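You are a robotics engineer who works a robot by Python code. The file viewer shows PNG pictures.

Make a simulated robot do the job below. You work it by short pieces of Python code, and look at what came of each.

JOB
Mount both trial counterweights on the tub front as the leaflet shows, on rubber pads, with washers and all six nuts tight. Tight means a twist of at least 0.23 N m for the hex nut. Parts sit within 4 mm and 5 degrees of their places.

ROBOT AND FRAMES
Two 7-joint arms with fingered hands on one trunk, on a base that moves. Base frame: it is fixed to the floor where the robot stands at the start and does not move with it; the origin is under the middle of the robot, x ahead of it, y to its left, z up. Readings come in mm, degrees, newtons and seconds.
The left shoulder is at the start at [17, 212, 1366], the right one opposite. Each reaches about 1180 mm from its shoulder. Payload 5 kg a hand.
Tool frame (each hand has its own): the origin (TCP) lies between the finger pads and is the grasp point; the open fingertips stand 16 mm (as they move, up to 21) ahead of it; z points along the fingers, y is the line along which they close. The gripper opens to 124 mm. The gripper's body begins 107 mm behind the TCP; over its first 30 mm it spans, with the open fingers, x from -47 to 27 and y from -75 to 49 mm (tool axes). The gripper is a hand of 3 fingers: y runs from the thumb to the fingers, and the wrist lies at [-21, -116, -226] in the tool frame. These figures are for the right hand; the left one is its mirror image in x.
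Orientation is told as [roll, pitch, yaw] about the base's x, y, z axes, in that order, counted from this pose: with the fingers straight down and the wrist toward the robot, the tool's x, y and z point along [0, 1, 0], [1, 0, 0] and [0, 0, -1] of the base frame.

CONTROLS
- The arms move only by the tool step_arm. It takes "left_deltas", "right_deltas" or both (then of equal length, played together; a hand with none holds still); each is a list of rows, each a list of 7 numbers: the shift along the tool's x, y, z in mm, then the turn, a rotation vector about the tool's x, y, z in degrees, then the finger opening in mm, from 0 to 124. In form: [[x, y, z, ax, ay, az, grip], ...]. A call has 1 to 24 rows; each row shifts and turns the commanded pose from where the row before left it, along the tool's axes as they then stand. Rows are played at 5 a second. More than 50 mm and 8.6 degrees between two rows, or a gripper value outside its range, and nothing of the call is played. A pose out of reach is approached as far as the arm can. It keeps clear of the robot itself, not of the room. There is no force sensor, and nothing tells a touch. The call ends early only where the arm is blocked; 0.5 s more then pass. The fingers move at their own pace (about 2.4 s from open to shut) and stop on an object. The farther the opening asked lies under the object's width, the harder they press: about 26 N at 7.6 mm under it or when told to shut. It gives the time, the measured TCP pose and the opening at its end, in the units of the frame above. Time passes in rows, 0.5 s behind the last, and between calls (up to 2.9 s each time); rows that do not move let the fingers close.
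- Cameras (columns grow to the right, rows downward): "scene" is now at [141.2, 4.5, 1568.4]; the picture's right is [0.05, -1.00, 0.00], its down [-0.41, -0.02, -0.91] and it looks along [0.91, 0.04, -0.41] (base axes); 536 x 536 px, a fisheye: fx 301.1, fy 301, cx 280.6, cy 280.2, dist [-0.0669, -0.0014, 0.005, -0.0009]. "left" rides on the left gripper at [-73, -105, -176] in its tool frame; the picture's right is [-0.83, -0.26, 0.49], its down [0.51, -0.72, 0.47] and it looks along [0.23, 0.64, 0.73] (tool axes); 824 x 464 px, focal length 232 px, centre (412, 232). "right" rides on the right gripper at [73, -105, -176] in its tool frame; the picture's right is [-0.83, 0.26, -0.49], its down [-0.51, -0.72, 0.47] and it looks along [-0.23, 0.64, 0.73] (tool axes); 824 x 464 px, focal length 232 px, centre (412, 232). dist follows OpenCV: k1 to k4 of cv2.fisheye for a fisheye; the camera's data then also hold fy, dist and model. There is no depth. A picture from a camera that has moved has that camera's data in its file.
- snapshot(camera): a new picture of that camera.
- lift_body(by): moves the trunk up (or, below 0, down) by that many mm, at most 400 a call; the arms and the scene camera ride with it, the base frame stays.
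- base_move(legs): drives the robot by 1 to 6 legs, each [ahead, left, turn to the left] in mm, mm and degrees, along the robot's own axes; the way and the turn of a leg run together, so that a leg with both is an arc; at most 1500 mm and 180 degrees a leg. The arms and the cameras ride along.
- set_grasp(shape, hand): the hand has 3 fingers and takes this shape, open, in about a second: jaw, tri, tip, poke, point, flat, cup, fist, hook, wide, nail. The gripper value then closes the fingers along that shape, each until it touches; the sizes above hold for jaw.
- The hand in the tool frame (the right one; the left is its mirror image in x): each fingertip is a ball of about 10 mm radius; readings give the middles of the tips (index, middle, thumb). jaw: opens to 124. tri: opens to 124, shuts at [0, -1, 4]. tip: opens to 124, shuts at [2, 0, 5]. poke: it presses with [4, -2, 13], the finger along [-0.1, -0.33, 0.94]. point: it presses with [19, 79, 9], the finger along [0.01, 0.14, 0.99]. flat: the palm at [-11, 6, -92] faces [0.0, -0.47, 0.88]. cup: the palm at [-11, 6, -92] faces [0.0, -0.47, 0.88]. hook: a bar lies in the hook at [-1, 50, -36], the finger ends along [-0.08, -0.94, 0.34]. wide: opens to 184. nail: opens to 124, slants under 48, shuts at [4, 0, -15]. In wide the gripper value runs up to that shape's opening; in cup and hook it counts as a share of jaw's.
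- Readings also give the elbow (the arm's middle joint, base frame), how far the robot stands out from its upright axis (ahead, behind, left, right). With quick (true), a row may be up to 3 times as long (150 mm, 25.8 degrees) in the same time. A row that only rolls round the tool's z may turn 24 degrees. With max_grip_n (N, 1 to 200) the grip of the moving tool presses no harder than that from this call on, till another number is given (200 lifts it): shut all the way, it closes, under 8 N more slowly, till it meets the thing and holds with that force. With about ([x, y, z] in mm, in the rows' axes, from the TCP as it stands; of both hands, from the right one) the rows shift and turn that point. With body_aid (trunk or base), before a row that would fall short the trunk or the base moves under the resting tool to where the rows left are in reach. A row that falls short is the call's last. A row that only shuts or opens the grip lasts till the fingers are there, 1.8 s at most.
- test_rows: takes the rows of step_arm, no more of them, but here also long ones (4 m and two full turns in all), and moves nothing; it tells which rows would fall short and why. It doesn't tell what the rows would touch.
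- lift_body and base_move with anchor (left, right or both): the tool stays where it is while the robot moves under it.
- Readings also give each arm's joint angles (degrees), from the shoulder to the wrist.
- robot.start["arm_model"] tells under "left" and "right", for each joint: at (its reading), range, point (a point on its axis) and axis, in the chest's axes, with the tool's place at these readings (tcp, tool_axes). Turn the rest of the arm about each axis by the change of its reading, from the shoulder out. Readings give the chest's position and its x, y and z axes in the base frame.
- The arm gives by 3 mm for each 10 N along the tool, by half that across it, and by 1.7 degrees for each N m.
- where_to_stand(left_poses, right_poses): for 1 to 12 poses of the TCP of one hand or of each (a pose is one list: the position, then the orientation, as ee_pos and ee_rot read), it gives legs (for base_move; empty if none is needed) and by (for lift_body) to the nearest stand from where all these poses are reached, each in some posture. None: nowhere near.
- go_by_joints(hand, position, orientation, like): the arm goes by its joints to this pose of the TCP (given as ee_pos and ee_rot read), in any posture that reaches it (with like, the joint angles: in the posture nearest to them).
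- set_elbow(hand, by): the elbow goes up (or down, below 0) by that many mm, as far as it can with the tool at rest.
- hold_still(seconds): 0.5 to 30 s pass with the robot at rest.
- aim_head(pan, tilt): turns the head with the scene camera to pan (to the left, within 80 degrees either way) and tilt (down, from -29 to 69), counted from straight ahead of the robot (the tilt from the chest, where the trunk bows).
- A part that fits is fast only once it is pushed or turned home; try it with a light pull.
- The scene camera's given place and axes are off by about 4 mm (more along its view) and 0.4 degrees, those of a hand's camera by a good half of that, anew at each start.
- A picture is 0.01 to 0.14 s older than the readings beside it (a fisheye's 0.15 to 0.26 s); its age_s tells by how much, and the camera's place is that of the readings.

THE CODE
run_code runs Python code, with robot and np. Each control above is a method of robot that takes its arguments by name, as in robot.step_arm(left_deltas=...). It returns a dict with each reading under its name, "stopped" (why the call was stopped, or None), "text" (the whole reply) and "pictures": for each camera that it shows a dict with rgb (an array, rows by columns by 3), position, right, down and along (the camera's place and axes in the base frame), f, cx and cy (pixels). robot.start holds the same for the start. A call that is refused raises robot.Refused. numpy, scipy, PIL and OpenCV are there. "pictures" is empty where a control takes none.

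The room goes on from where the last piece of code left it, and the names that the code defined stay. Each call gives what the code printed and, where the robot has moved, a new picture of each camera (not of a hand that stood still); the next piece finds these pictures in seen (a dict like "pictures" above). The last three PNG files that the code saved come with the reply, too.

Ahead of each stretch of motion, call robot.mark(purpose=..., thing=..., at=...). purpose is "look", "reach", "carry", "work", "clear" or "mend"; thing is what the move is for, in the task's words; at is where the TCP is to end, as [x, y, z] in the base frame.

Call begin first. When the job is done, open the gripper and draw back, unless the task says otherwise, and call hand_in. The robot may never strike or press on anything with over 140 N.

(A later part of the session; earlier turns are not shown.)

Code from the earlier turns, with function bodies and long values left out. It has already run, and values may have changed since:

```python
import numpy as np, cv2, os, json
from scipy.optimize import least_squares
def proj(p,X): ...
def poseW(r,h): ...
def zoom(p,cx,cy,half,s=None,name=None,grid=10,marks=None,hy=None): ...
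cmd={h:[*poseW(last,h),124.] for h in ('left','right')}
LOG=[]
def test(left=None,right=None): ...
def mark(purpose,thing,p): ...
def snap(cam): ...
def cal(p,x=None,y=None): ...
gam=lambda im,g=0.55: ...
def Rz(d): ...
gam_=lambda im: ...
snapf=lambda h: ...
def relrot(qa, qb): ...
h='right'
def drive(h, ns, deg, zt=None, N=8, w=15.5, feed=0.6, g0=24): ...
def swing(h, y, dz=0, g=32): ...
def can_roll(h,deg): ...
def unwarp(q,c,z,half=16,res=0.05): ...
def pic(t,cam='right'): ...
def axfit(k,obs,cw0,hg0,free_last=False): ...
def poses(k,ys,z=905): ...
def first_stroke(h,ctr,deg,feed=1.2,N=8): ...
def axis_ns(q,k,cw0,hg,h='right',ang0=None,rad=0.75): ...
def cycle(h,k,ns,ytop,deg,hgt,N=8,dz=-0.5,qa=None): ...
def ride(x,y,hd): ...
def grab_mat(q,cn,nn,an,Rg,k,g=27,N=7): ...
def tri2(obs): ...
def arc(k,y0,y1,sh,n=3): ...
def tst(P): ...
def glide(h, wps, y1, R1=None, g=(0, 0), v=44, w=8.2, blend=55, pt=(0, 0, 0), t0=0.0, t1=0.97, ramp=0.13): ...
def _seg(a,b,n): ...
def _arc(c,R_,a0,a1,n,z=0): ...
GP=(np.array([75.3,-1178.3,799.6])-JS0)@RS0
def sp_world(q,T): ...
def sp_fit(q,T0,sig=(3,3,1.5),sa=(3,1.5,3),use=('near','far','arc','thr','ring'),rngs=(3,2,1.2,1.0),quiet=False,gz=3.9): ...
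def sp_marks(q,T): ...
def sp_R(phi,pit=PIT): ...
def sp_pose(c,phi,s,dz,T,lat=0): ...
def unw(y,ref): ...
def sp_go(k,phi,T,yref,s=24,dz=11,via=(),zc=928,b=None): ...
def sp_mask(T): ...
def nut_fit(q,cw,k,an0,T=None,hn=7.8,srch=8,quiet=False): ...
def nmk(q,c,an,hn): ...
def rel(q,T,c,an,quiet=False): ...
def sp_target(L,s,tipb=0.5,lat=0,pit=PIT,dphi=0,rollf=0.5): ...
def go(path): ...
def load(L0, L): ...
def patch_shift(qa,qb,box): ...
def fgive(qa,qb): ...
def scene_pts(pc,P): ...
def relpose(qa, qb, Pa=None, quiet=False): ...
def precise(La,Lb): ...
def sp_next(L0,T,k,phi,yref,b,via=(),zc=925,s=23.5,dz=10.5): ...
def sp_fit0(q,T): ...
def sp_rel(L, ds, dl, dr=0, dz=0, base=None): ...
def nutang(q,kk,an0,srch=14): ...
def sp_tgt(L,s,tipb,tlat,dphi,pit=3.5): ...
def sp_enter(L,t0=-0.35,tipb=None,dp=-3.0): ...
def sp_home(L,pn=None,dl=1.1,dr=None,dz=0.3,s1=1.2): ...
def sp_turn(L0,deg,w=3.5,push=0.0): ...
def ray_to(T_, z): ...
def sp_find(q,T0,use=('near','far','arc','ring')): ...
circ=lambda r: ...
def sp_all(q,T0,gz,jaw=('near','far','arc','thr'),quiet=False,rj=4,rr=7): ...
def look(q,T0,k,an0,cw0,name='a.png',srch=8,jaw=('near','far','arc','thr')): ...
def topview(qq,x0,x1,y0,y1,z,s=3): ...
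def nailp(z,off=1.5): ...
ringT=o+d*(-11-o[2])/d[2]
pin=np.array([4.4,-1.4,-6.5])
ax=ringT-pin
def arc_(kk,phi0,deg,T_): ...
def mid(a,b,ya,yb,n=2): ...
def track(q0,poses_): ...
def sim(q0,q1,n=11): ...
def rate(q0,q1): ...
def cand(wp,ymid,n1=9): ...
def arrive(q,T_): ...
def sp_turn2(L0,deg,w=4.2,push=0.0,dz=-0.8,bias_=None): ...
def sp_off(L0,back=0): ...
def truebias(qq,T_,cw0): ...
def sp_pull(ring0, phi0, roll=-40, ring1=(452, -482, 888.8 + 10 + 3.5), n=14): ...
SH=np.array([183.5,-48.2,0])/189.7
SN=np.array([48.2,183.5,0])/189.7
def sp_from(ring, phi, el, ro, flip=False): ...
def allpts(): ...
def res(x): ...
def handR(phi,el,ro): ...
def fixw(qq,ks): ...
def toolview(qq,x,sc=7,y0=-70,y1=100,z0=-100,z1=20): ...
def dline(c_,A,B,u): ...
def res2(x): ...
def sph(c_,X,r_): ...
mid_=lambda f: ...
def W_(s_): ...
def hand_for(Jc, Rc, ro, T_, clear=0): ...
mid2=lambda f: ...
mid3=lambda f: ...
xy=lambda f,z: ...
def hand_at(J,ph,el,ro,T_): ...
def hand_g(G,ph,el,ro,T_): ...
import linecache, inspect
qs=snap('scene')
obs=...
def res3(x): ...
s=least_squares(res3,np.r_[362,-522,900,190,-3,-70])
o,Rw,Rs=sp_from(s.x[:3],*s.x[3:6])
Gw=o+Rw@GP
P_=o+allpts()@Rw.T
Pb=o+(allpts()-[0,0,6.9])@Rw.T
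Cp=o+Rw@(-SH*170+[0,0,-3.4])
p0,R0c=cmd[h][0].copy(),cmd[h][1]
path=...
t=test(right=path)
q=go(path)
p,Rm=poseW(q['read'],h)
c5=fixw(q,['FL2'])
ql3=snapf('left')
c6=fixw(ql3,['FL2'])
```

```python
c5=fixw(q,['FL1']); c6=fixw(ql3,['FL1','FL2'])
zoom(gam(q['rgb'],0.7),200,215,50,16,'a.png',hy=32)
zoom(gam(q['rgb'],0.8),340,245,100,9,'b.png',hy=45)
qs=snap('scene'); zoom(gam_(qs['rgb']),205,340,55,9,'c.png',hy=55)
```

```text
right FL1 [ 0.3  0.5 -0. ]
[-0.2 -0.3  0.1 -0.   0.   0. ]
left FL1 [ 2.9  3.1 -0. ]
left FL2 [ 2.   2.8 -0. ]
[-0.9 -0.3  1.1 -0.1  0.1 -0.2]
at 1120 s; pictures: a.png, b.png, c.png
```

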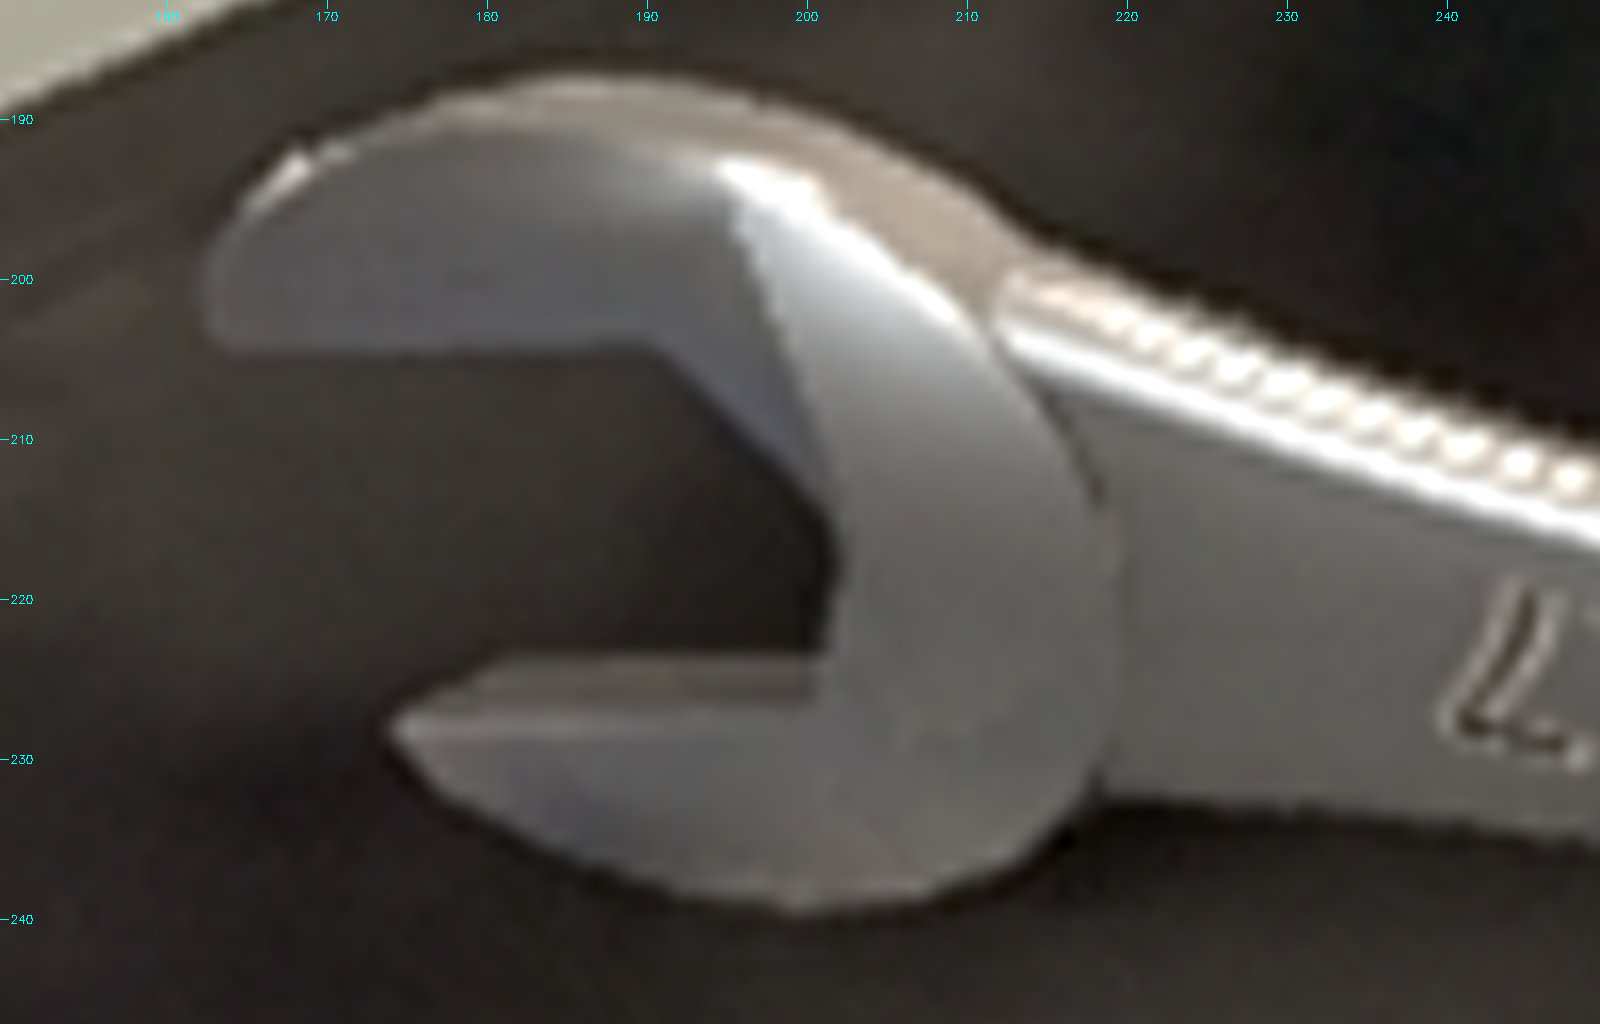

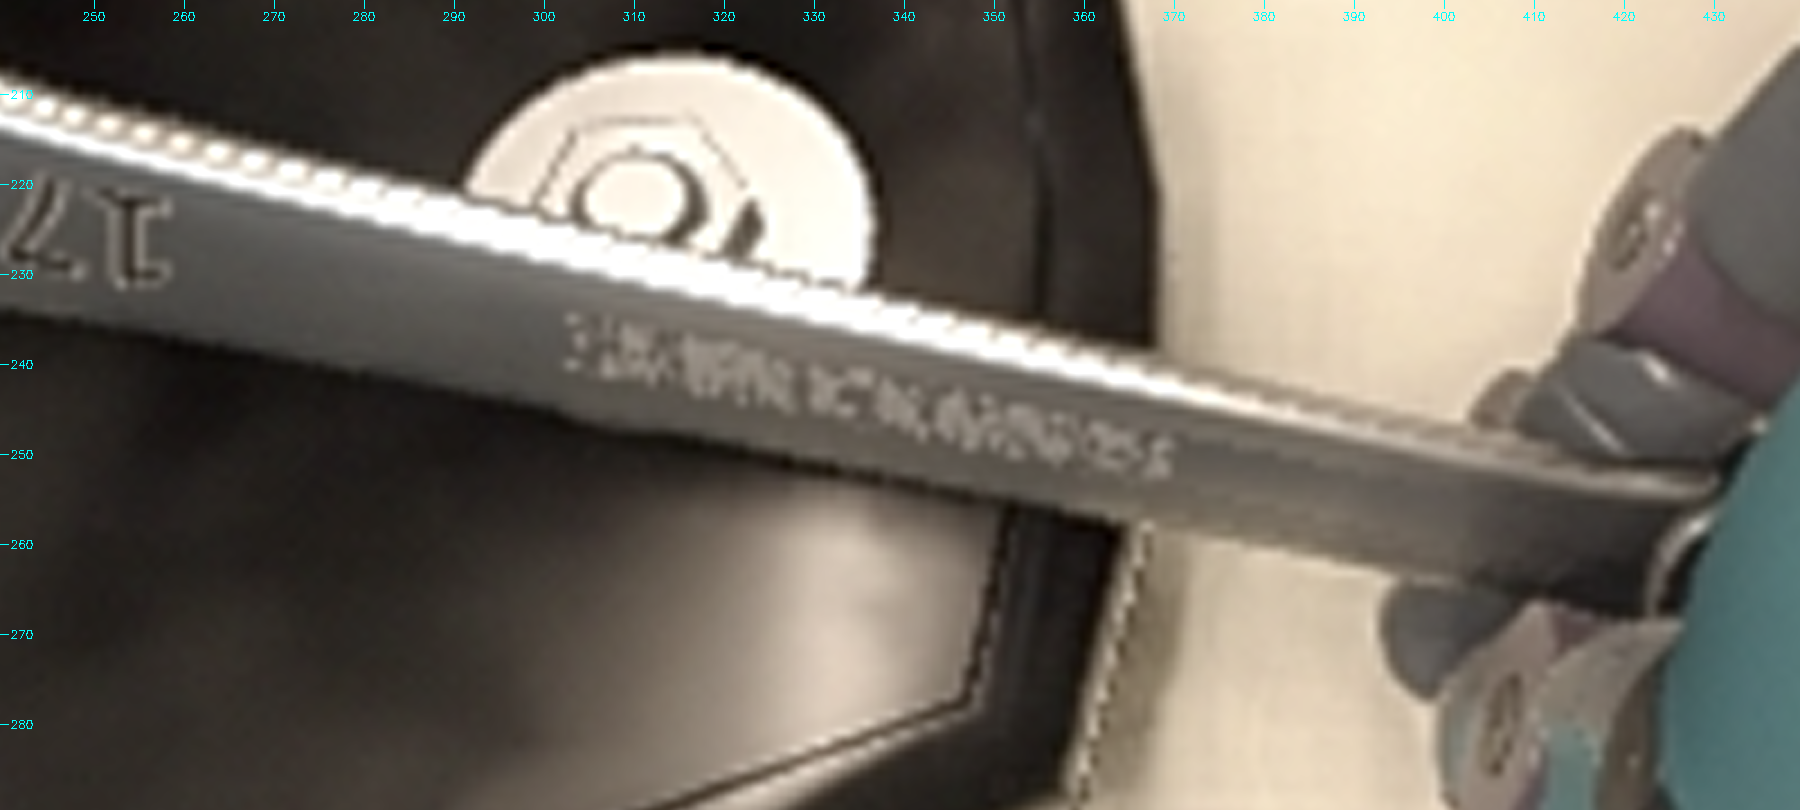

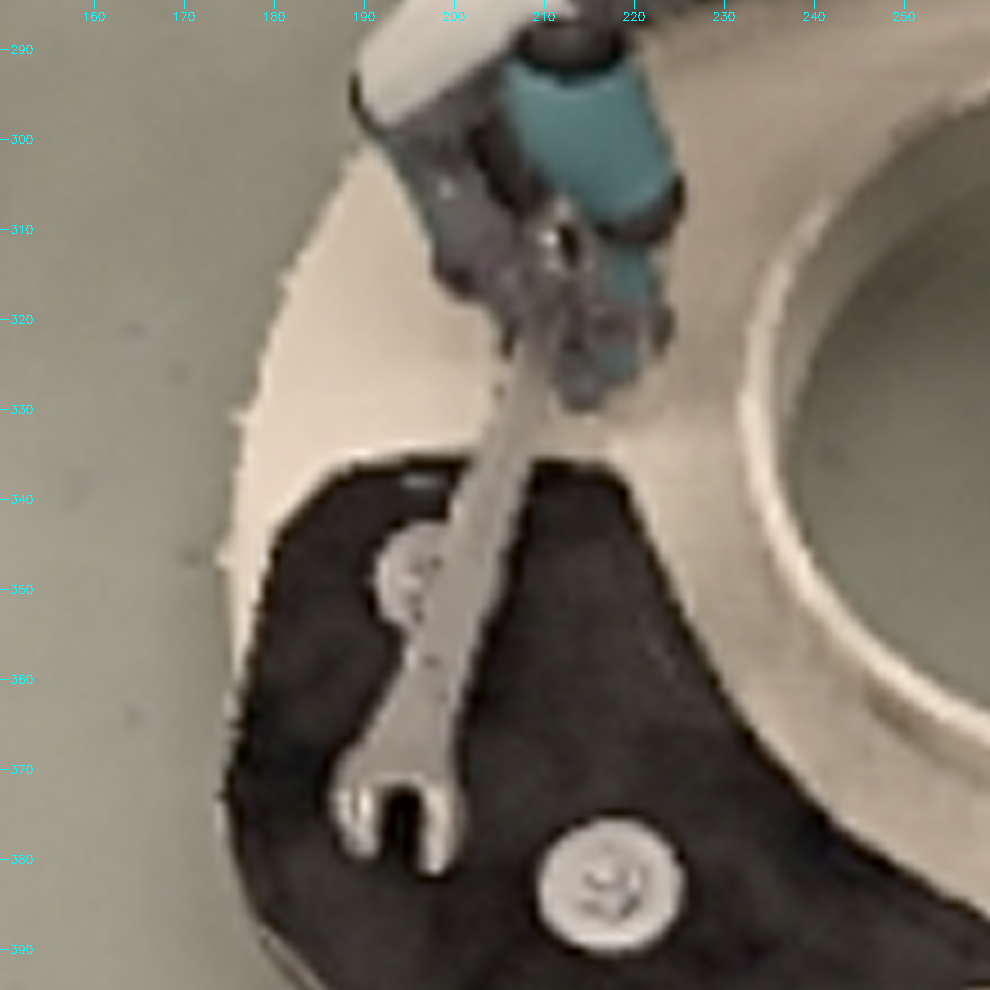

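```python
obs=[(c6,[12.9,-8.8,-6.9],(806,128.3)),(c6,[12.9,-8.8,0],(811.5,118.8)),(c5,[-4.9,8.8,0],(200.3,226.3)),(c5,[-4.9,-8.8,0],(190.3,204)),(c5,[12.9,8.8,0],(174,227.5)),(c5,[12.9,-8.8,0],(163.5,204.3))]
def res3(x):
    o,Rw,_=sp_from(x[:3],*x[3:6]); e=[proj(c_,o+Rw@np.array(P,float))-u_ for c_,P,u_ in obs]
    def L(sg,z,a=50,b=175): return o+Rw@(-SH*a+SN*sg*W_(a)+[0,0,z]),o+Rw@(-SH*b+SN*sg*W_(b)+[0,0,z])
    e.append([dline(c5,*L(-1,-0.8),(300,229.5)),dline(c5,*L(-1,-0.8),(400,250)),dline(c5,*L(1,-0.8),(310,247.3)),dline(c5,*L(1,-0.8),(392,263.3)),dline(c6,*L(-1,-1.2),(560,125.5)),dline(c6,*L(-1,-1.2),(700,122.8)),dline(c6,*L(-1,-6),(570,130.3)),dline(c6,*L(-1,-6),(700,128.7))])
    return np.concatenate(e)
s=least_squares(res3,np.r_[345,-545,905,170,0,-40]); print(s.x,s.fun.round(1).tolist())
o,Rw,Rs=sp_from(s.x[:3],*s.x[3:6]); Gw=o+Rw@GP; print('jaw',o,'GP',Gw,'in tool',Rm.T@(Gw-p),(Rm.T@Rs).round(2).tolist())
P_=o+allpts()@Rw.T
zoom(gam(q['rgb'],0.9),295,235,145,6,'a.png',hy=55,marks=proj(c5,P_))
for X in np.array(q['read']['right_fingertips']):
    d=Rw.T@(p+Rm@X-o); print('tip: along',round(-d@SH,1),'across',round(d@SN,1),'off the middle plane',round(d[2]+3.4,1), (p+Rm@X).round(1))
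print(p,Rm.round(2)); print('near edge of jaw',o+Rw@[0,18.5,-6.9],'shaft at 75',o+Rw@(-SH*75+[0,0,-3.4]))
```

```text
[ 343.1 -542.3  898.2  174.3   -2.3  -48.6] [-0.6, 0.7, -0.3, 0.2, -0.2, 0.5, -0.6, 0.2, 0.3, -0.5, -1.0, -0.0, 1.7, -1.0, -1.3, 0.8, 0.6, -0.3, -0.1, -0.4]
jaw [ 154.5 -522.4  904.9] GP [ 240.4 -528.   899.9] in tool [ 90.8 -10.4  -2.4] [[0.95, -0.31, -0.08], [-0.21, -0.41, -0.89], [0.25, 0.86, -0.45]]
tip: along 165.0 across 23.2 off the middle plane -15.5 [ 317.2 -539.7  868.4]
tip: along 188.4 across 32.6 off the middle plane -5.5 [ 339.1 -555.7  866.9]
tip: along 172.3 across 25.7 off the middle plane -3.8 [ 323.6 -550.9  873.9]
[ 324.9 -551.6  874.6] [[-0.9  0.3 -0.3]
 [ 0.4  0.9 -0.2]
 [ 0.2 -0.3 -0.9]]
near edge of jaw [ 157.8 -529.5  886.7] shaft at 75 [ 229.2 -527.3  899.6]
at 1120 s; pictures: a.png
```

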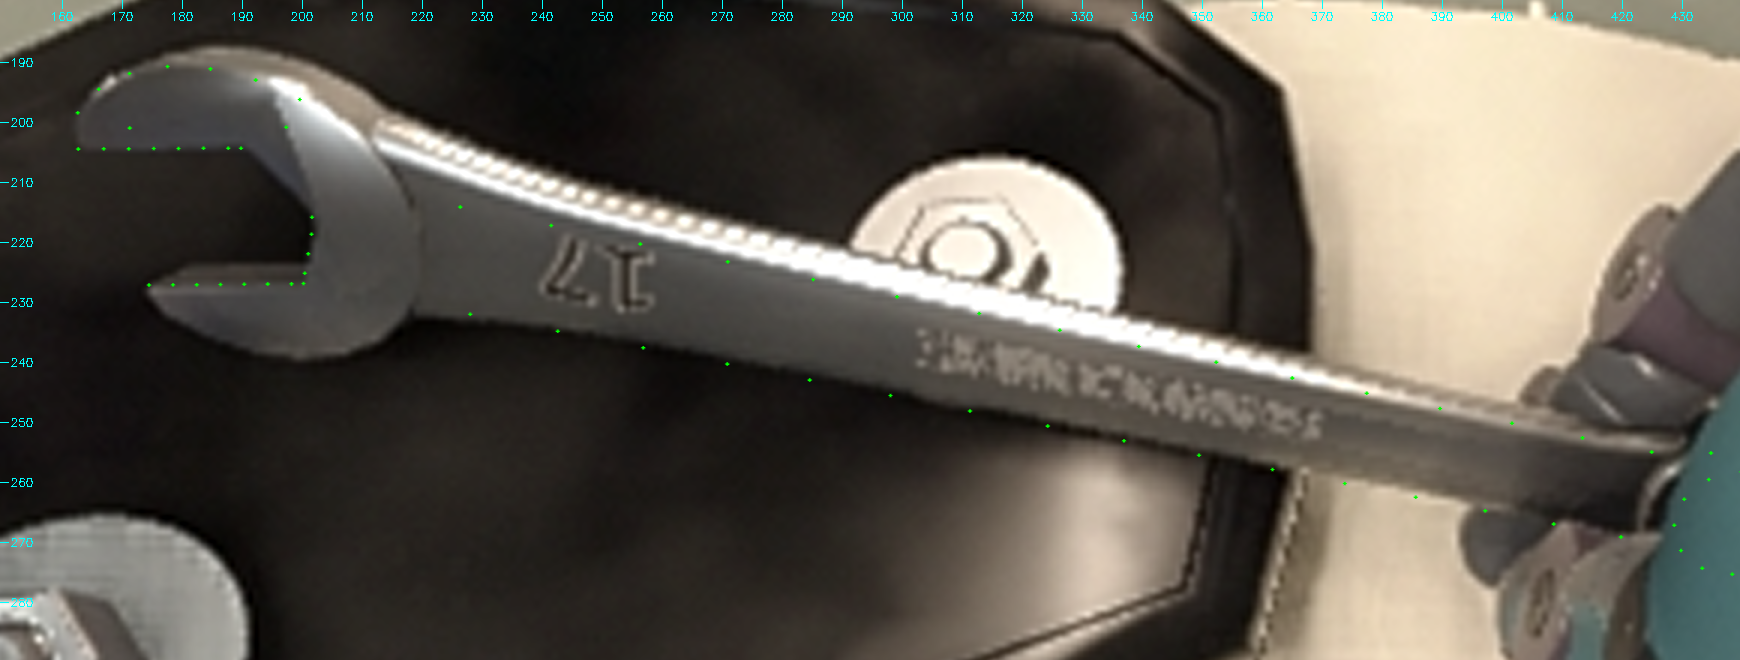

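```python
print(ringT,pin,np.linalg.norm(ax[:2]))
Cp=o+Rw@(-SH*189+[0,0,-3.4]); p0,R0c=cmd[h][0].copy(),cmd[h][1]; print(Cp)
path=[[Cp+Rz(5.5*f)@(p0-Cp)+[13*f,-15.5*f,2*min(1,3*f)],Rz(5.5*f)@R0c,0] for f in (0.15,0.5,0.85,1)]
t=test(right=path); assert 'every row' in t['text']
mark('mend','spanner',path[-1][0])
q=go(path); p,Rm=poseW(q['read'],h)
ql3=snapf('left'); c6=fixw(ql3,['FL1','FL2']); c5=cal(q)
zoom(gam(q['rgb'],0.8),295,245,150,6,'a.png',hy=60)
zoom(gam(ql3['rgb'],0.9),660,115,155,6,'b.png',hy=48)
```

```text
[ 99.5  -9.5 -11. ] [ 4.4 -1.4 -6.5] 95.43995517788635
[ 342.6 -538.5  895. ]
4 rows: every row is in reach
right fingertips at the last pose, as now bent (base frame): [[1165.0, -311.0, 872.0], [1192.0, -307.0, 870.0], [1178.0, -313.0, 877.0]]
t 1120.9 yaw 78.3 g 0.0 [[9.4, -0.1, 4.1], [-16.5, 0.0, 4.0], [-1.8, 2.4, -0.1]] bias [ 2.  -1.5  0.4] dyaw -0.57
left FL1 [ 2.9  3.  -0. ]
left FL2 [ 2.   2.6 -0. ]
[-0.9 -0.3  1.  -0.1  0.1 -0.2]
at 1121 s; pictures: scene, right, a.png, b.png
```

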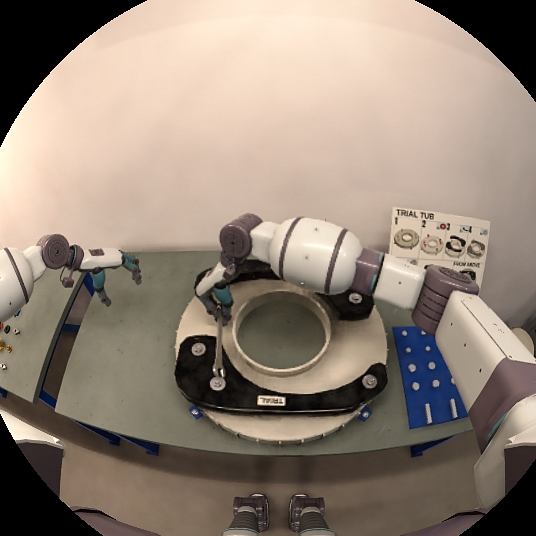

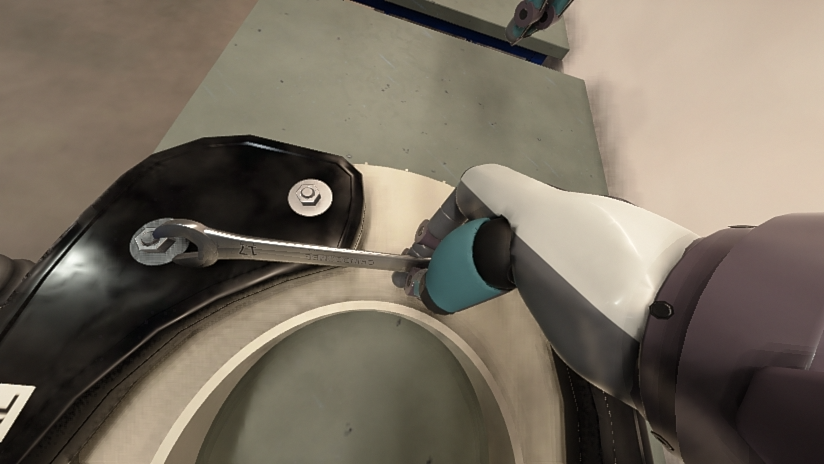

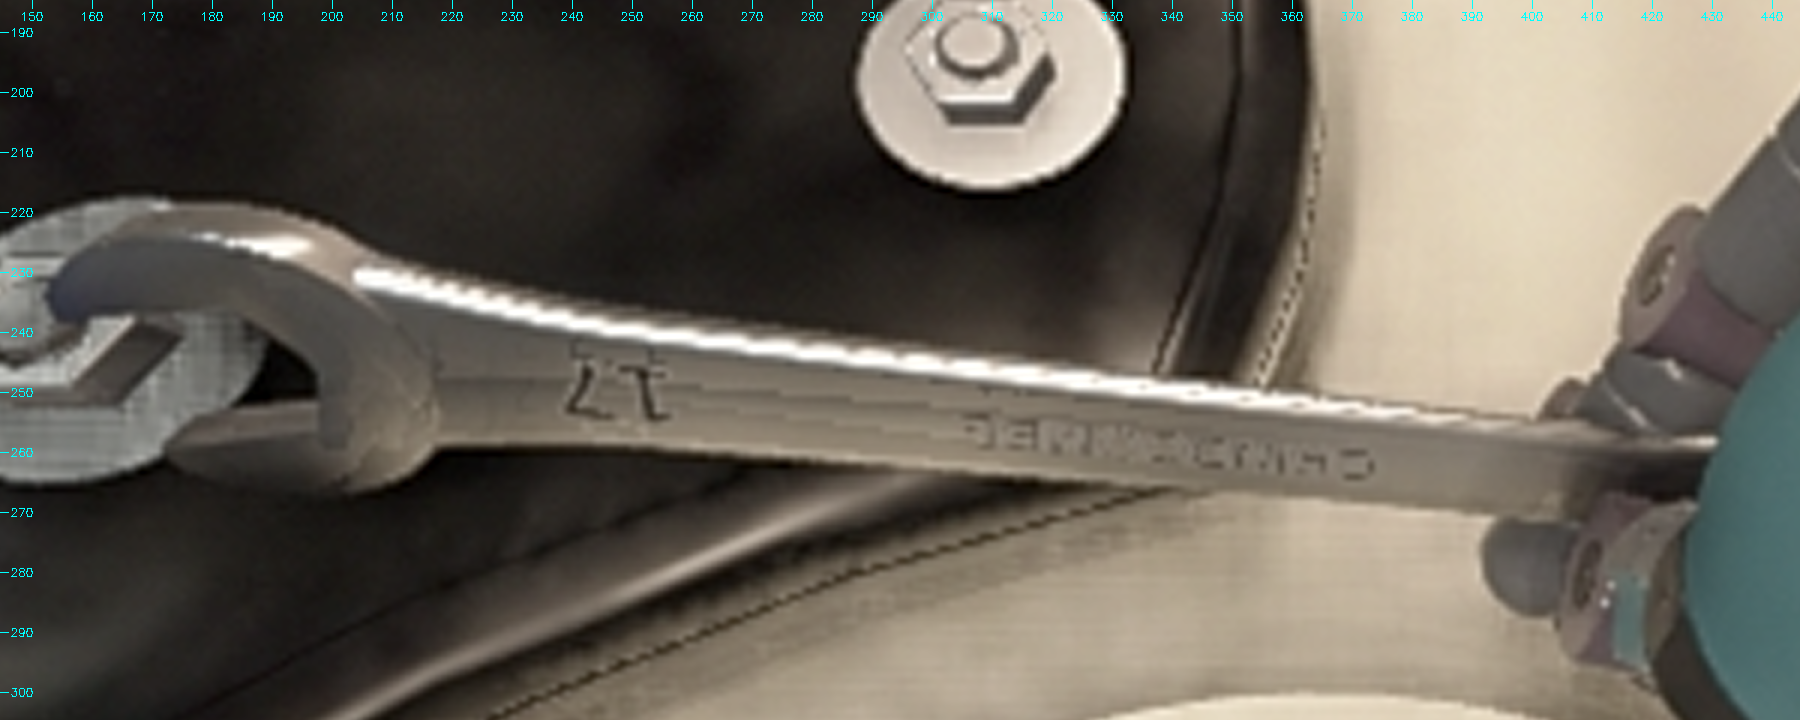

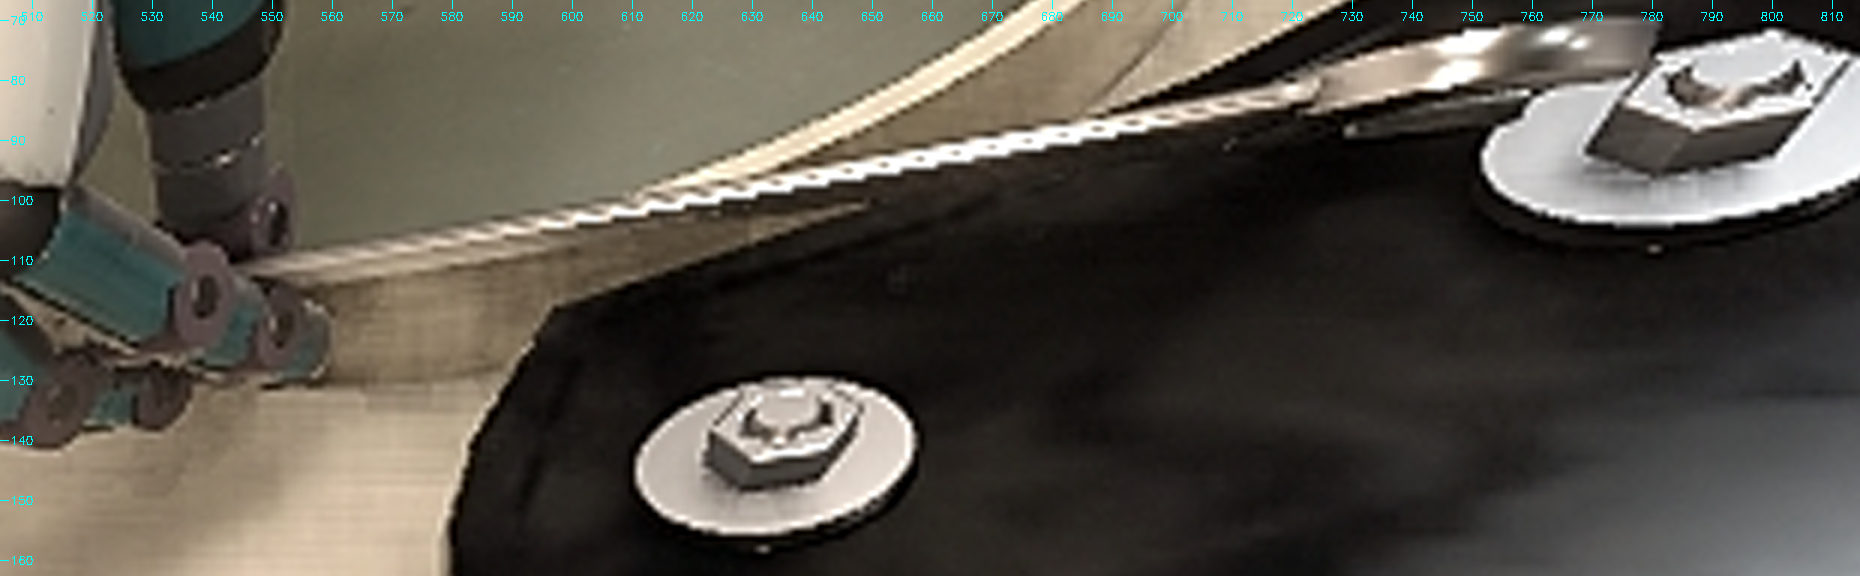

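```python
c5=fixw(q,['FL2'])
zoom(gam(q['rgb'],0.7),180,243,50,16,'a.png',hy=32)
zoom(gam(ql3['rgb'],0.7),755,85,55,15,'b.png',hy=28)
```

```text
right FL2 [-0.3 -0.4  0. ]
[ 0.3  0.2  0.   0.  -0.  -0. ]
at 1121 s; pictures: a.png, b.png
```

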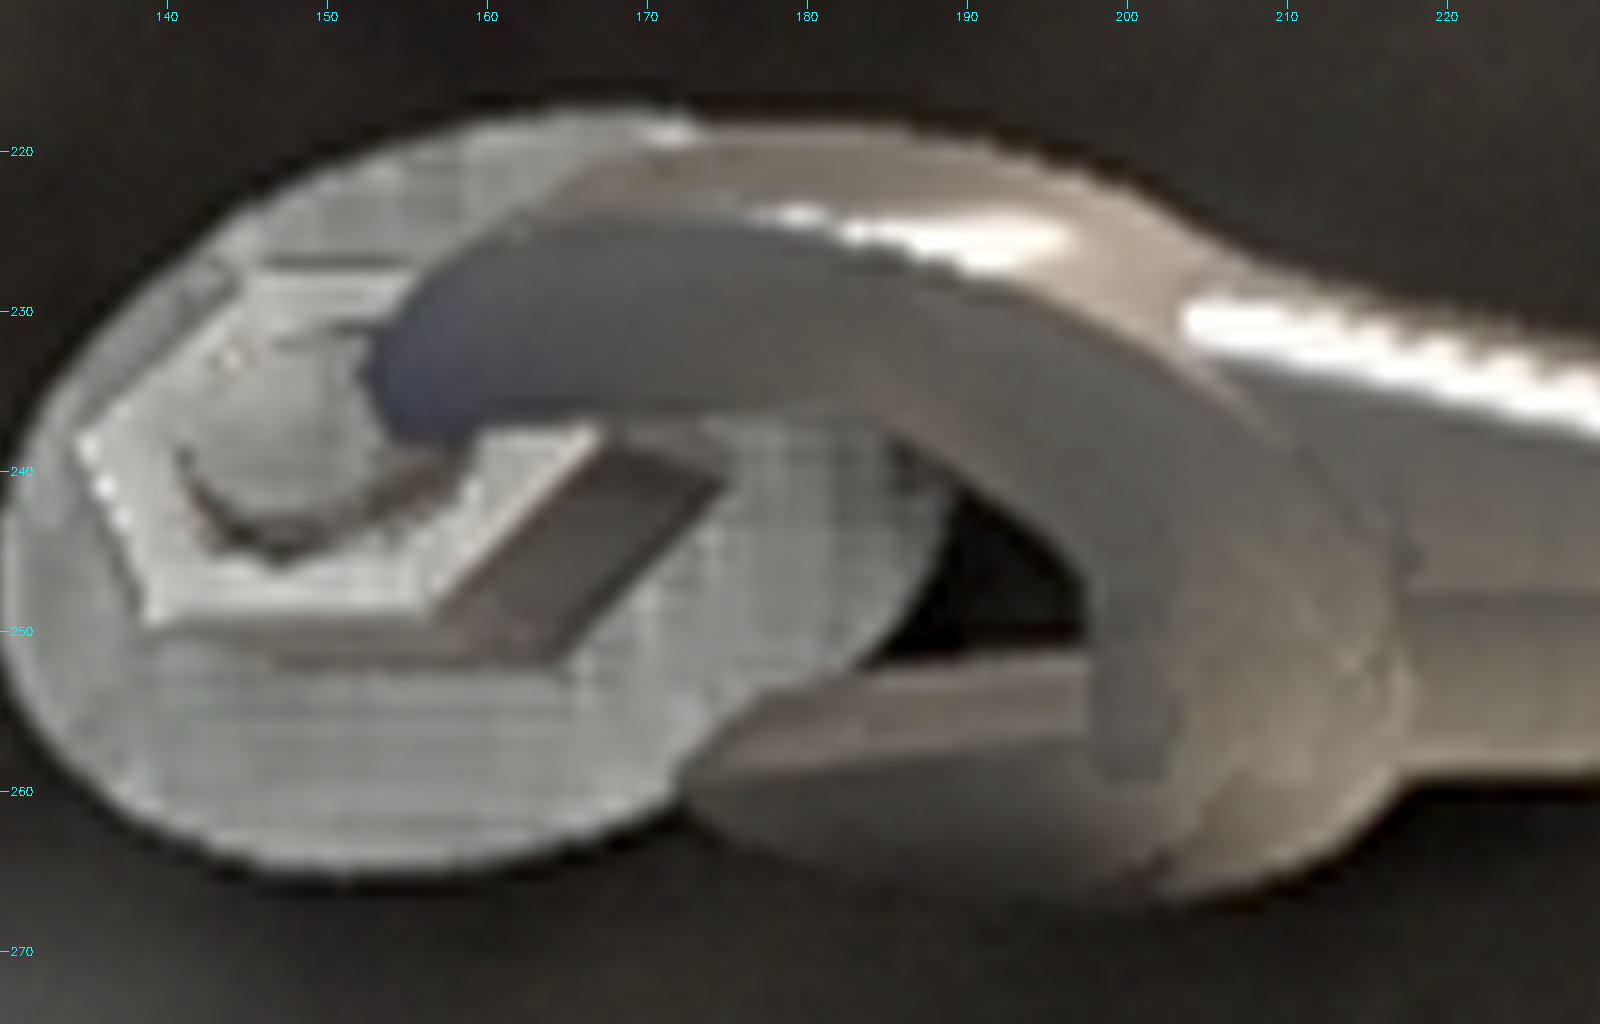

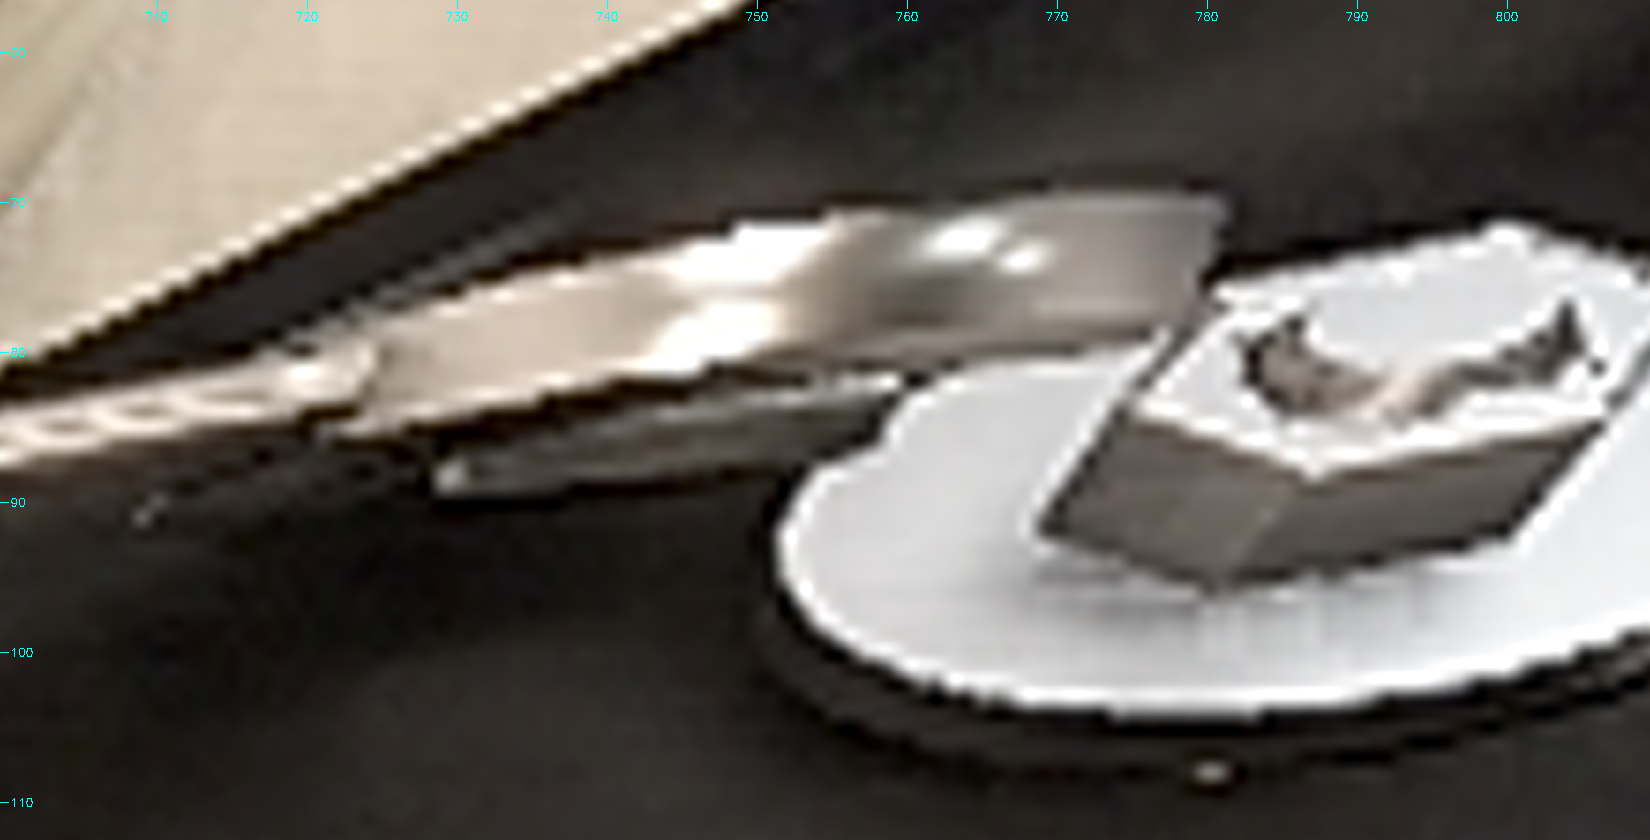

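```python
obs=[(c6,[12.9,-8.8,-6.9],(777,79)),(c6,[12.9,-8.8,0],(781.3,70.5)),(c6,[-4.9,8.8,-6.9],(729,89)),(c6,[12.9,8.8,-6.9],(758,86)),(c5,[-4.9,8.8,0],(198,256.5)),(c5,[-4.9,-8.8,0],(182,236.3)),(c5,[12.9,8.8,0],(172,259.5)),(c5,[12.9,-8.8,0],(154.5,238))]
def res3(x):
    o,Rw,_=sp_from(x[:3],*x[3:6]); e=[proj(c_,o+Rw@np.array(P,float))-u_ for c_,P,u_ in obs]
    def L(sg,z,a=50,b=175): return o+Rw@(-SH*a+SN*sg*W_(a)+[0,0,z]),o+Rw@(-SH*b+SN*sg*W_(b)+[0,0,z])
    e.append([dline(c5,*L(-1,-0.8),(300,247.3)),dline(c5,*L(-1,-0.8),(425,259.3)),dline(c5,*L(1,-0.8),(370,267.3)),dline(c5,*L(1,-0.8),(400,270)),dline(c6,*L(-1,-1.2),(560,108.5)),dline(c6,*L(-1,-1.2),(660,91.5)),dline(c6,*L(1,-6),(570,112)),dline(c6,*L(1,-6),(640,101))])
    return np.concatenate(e)
s=least_squares(res3,np.r_[355,-555,905,187,0,-55]); print(s.x,s.fun.round(1).tolist())
o,Rw,Rs=sp_from(s.x[:3],*s.x[3:6]); Gw=o+Rw@GP; print('jaw',o,'GP',Gw,'in tool',Rm.T@(Gw-p),(Rm.T@Rs).round(2).tolist())
P_=o+allpts()@Rw.T
zoom(gam(q['rgb'],0.9),295,245,150,6,'a.png',hy=45,marks=proj(c5,P_))
for X in np.array(q['read']['right_fingertips']):
    d=Rw.T@(p+Rm@X-o); print('tip: along',round(-d@SH,1),'across',round(d@SN,1),'off the middle plane',round(d[2]+3.4,1), (p+Rm@X).round(1))
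print(p,Rm.round(2)); print('near edge of jaw',o+Rw@[0,18.5,-6.9],'tip',o+Rw@[12.9,9,-6.9],'shaft at 105',o+Rw@(-SH*105+[0,0,-3.4]))
print([ (l['t'],l['right_grip_width'],l['right_fingertips']) for l in LOG if l.get('right_shape')=='nail' and l['t']>940])
```

```text
[ 360.6 -560.3  905.2  185.9   -0.2  -51. ] [0.0, 0.1, -1.5, -0.5, 1.2, 0.4, 0.4, 0.4, -0.7, 0.0, 0.7, -0.6, -0.8, 0.2, 0.5, 0.9, 1.1, -0.4, -0.7, 0.6, -1.0, -1.2, 0.5, 1.3]
jaw [ 171.7 -578.8  904.8] GP [ 257.1 -566.9  903.2] in tool [ 83.2 -20.6  -1.4] [[0.9, -0.4, -0.15], [-0.3, -0.35, -0.89], [0.3, 0.85, -0.43]]
tip: along 157.4 across 26.2 off the middle plane -9.4 [ 328.8 -569.   875.9]
tip: along 180.8 across 36.4 off the middle plane -5.6 [ 353.1 -576.   870.3]
tip: along 169.5 across 26.2 off the middle plane -8.1 [ 341.  -568.8  876.7]
[ 338.8 -570.6  877.7] [[-0.9  0.2 -0.3]
 [ 0.3  0.9 -0.2]
 [ 0.2 -0.3 -0.9]]
near edge of jaw [ 177.  -584.1  886.6] tip [ 161.8 -582.   891.2] shaft at 105 [ 275.9 -565.3  902.3]
[(978.0, 115.6, [[0.9, 66.5, 4.9], [-13.1, -3.8, -56.4], [0.2, -65.1, 4.0]]), (981.0, 20.2, [[5.0, 20.1, -14.4], [-12.4, -3.3, -57.0], [3.1, -21.0, -17.2]]), (982.4, 20.4, [[5.5, 19.7, -15.4], [-12.4, -3.3, -57.0], [3.1, -21.0, -17.2]]), (983.2, 19.9, [[5.5, 19.7, -15.4], [-12.4, -3.3, -57.0], [2.7, -19.7, -15.7]]), (983.9, 12.6, [[5.1, 15.1, -13.9], [-12.4, -3.3, -57.0], [2.9, -18.2, -16.5]]), (984.3, 11.6, [[4.8, 16.0, -14.9], [-13.2, -4.0, -61.6], [3.3, -16.7, -16.5]]), (985.5, 10.3, [[5.1, 14.8, -13.4], [-13.5, -4.3, -63.7], [2.6, -15.7, -16.8]]), (987.5, 10.0, [[5.2, 13.8, -14.3], [-13.5, -4.3, -63.7], [3.6, -16.6, -15.8]]), (992.5, 6.0, [[5.9, 11.8, -14.2], [-12.8, -2.7, -70.8], [3.1, -17.7, -15.4]]), (994.5, 6.4, [[7.3, 12.6, -15.4], [-12.8, -2.7, -70.8], [3.1, -16.1, -15.4]]), (996.6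, 38.8, [[4.1, 29.8, -13.8], [-13.2, -3.9, -56.9], [1.9, -31.1, -16.2]]), (1048.5, 112.1, [[0.6, 64.7, 5.7], [-11.9, -6.2, -53.7], [0.6, -66.3, 3.3]]), (1051.4, 30.9, [[3.9, 25.2, -14.1], [-12.4, -3.6, -57.3], [2.7, -26.4, -16.8]]), (1054.2, 6.5, [[6.5, 12.6, -14.5], [-13.0, -4.1, -69.5], [-0.9, -18.5, -16.0]]), (1056.3, 33.5, [[3.8, 26.8, -13.6], [-13.1, -3.8, -57.2], [3.0, -27.7, -16.2]]), (1059.2, 33.5, [[3.8, 26.8, -13.6], [-13.1, -3.8, -57.2], [3.0, -27.7, -16.2]]), (1060.3, 33.5, [[3.8, 26.8, -13.6], [-13.1, -3.8, -57.2], [3.0, -27.7, -16.2]]), (1061.0, 32.1, [[3.9, 24.6, -15.4], [-13.1, -3.8, -57.2], [2.9, -26.5, -15.5]]), (1062.5, 18.8, [[4.7, 17.9, -15.4], [-13.4, -3.8, -65.8], [3.4, -21.5, -17.2]]), (1063.5, 18.3, [[4.7, 17.9, -15.4], [-12.9, -2.6, -69.9], [3.4, -21.5, -17.2]]), (1065.5, 18.3, [[4.7, 17.9, -15.4], [-12.9, -2.6, -69.9], [3.4, -21.5, -17.2]]), (1068.6, 0.0, [[6.3, 6.5, -14.1], [-12.3, -5.1, -67.9], [2.8, -8.3, -16.6]]), (1070.3, 34.2, [[4.0, 27.4, -14.2], [-13.0, -4.0, -57.5], [3.2, -28.9, -14.7]])]
at 1121 s; pictures: a.png
```

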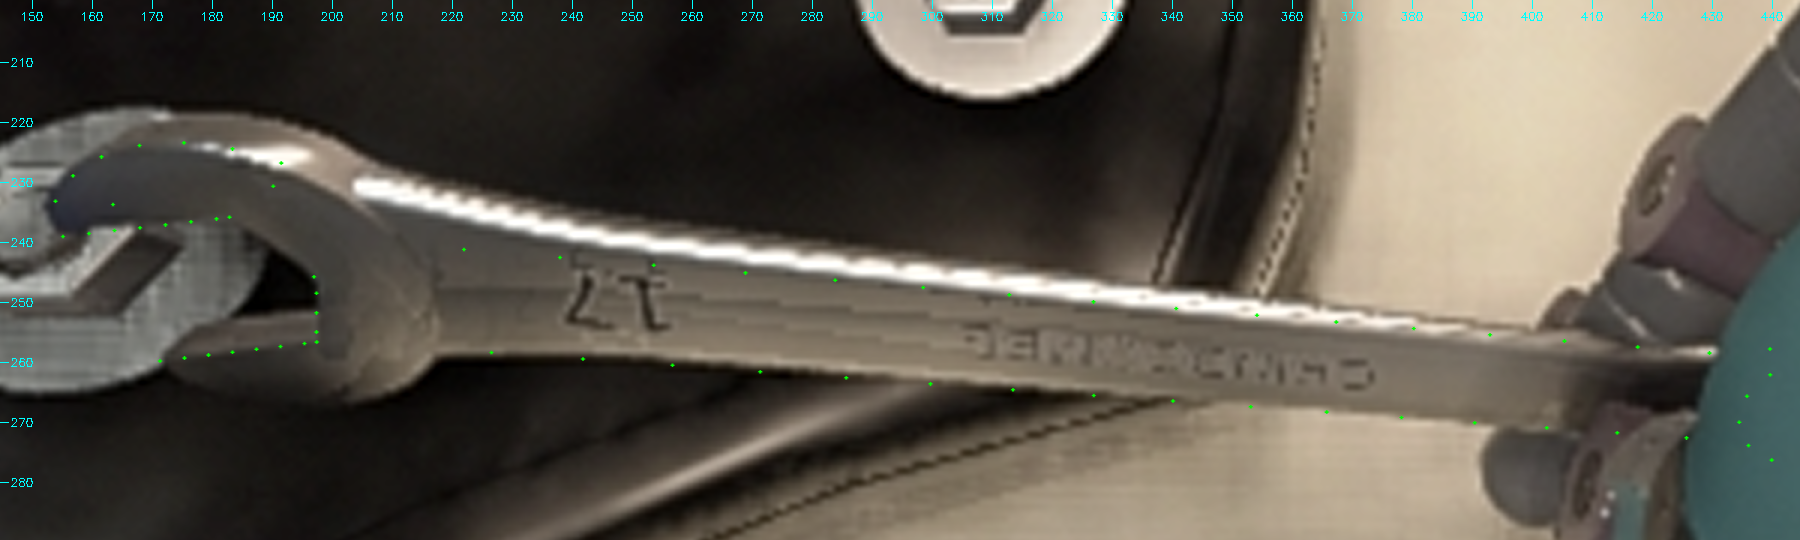

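```python
Cp=o+Rw@(-SH*189+[0,0,-3.4]); p0,R0c=cmd[h][0].copy(),cmd[h][1]; print(Cp)
path=[[Cp+Rz(-6*f)@(p0-Cp)+[dx,8*f,0],Rz(-6*f)@R0c,0] for f,dx in ((0.1,2.5),(0.4,4),(0.75,2),(0.95,-2),(1,-4.5))]
t=test(right=path); assert 'every row' in t['text']
mark('mend','spanner',path[-1][0])
q=go(path); p,Rm=poseW(q['read'],h)
ql3=snapf('left'); c6=fixw(ql3,['FL1','FL2']); c5=cal(q)
zoom(gam(q['rgb'],0.8),295,245,150,6,'a.png',hy=60)
zoom(gam(ql3['rgb'],0.9),665,112,155,6,'b.png',hy=48)
```

```text
[ 359.5 -556.6  902.1]
5 rows: every row is in reach
right fingertips at the last pose, as now bent (base frame): [[1159.0, -314.0, 876.0], [1182.0, -306.0, 871.0], [1169.0, -307.0, 877.0]]
t 1122.4 yaw 72.3 g 0.0 [[9.1, 9.3, 5.5], [-15.6, 4.4, 5.0], [1.0, -7.6, 4.5]] bias [ 1.4 -1.8 -1.4] dyaw -0.24
left FL1 [ 2.9  3.1 -0. ]
left FL2 [ 2.1  2.6 -0. ]
[-1.  -0.4  1.  -0.1  0.1 -0.1]
at 1122 s; pictures: scene, right, a.png, b.png
```

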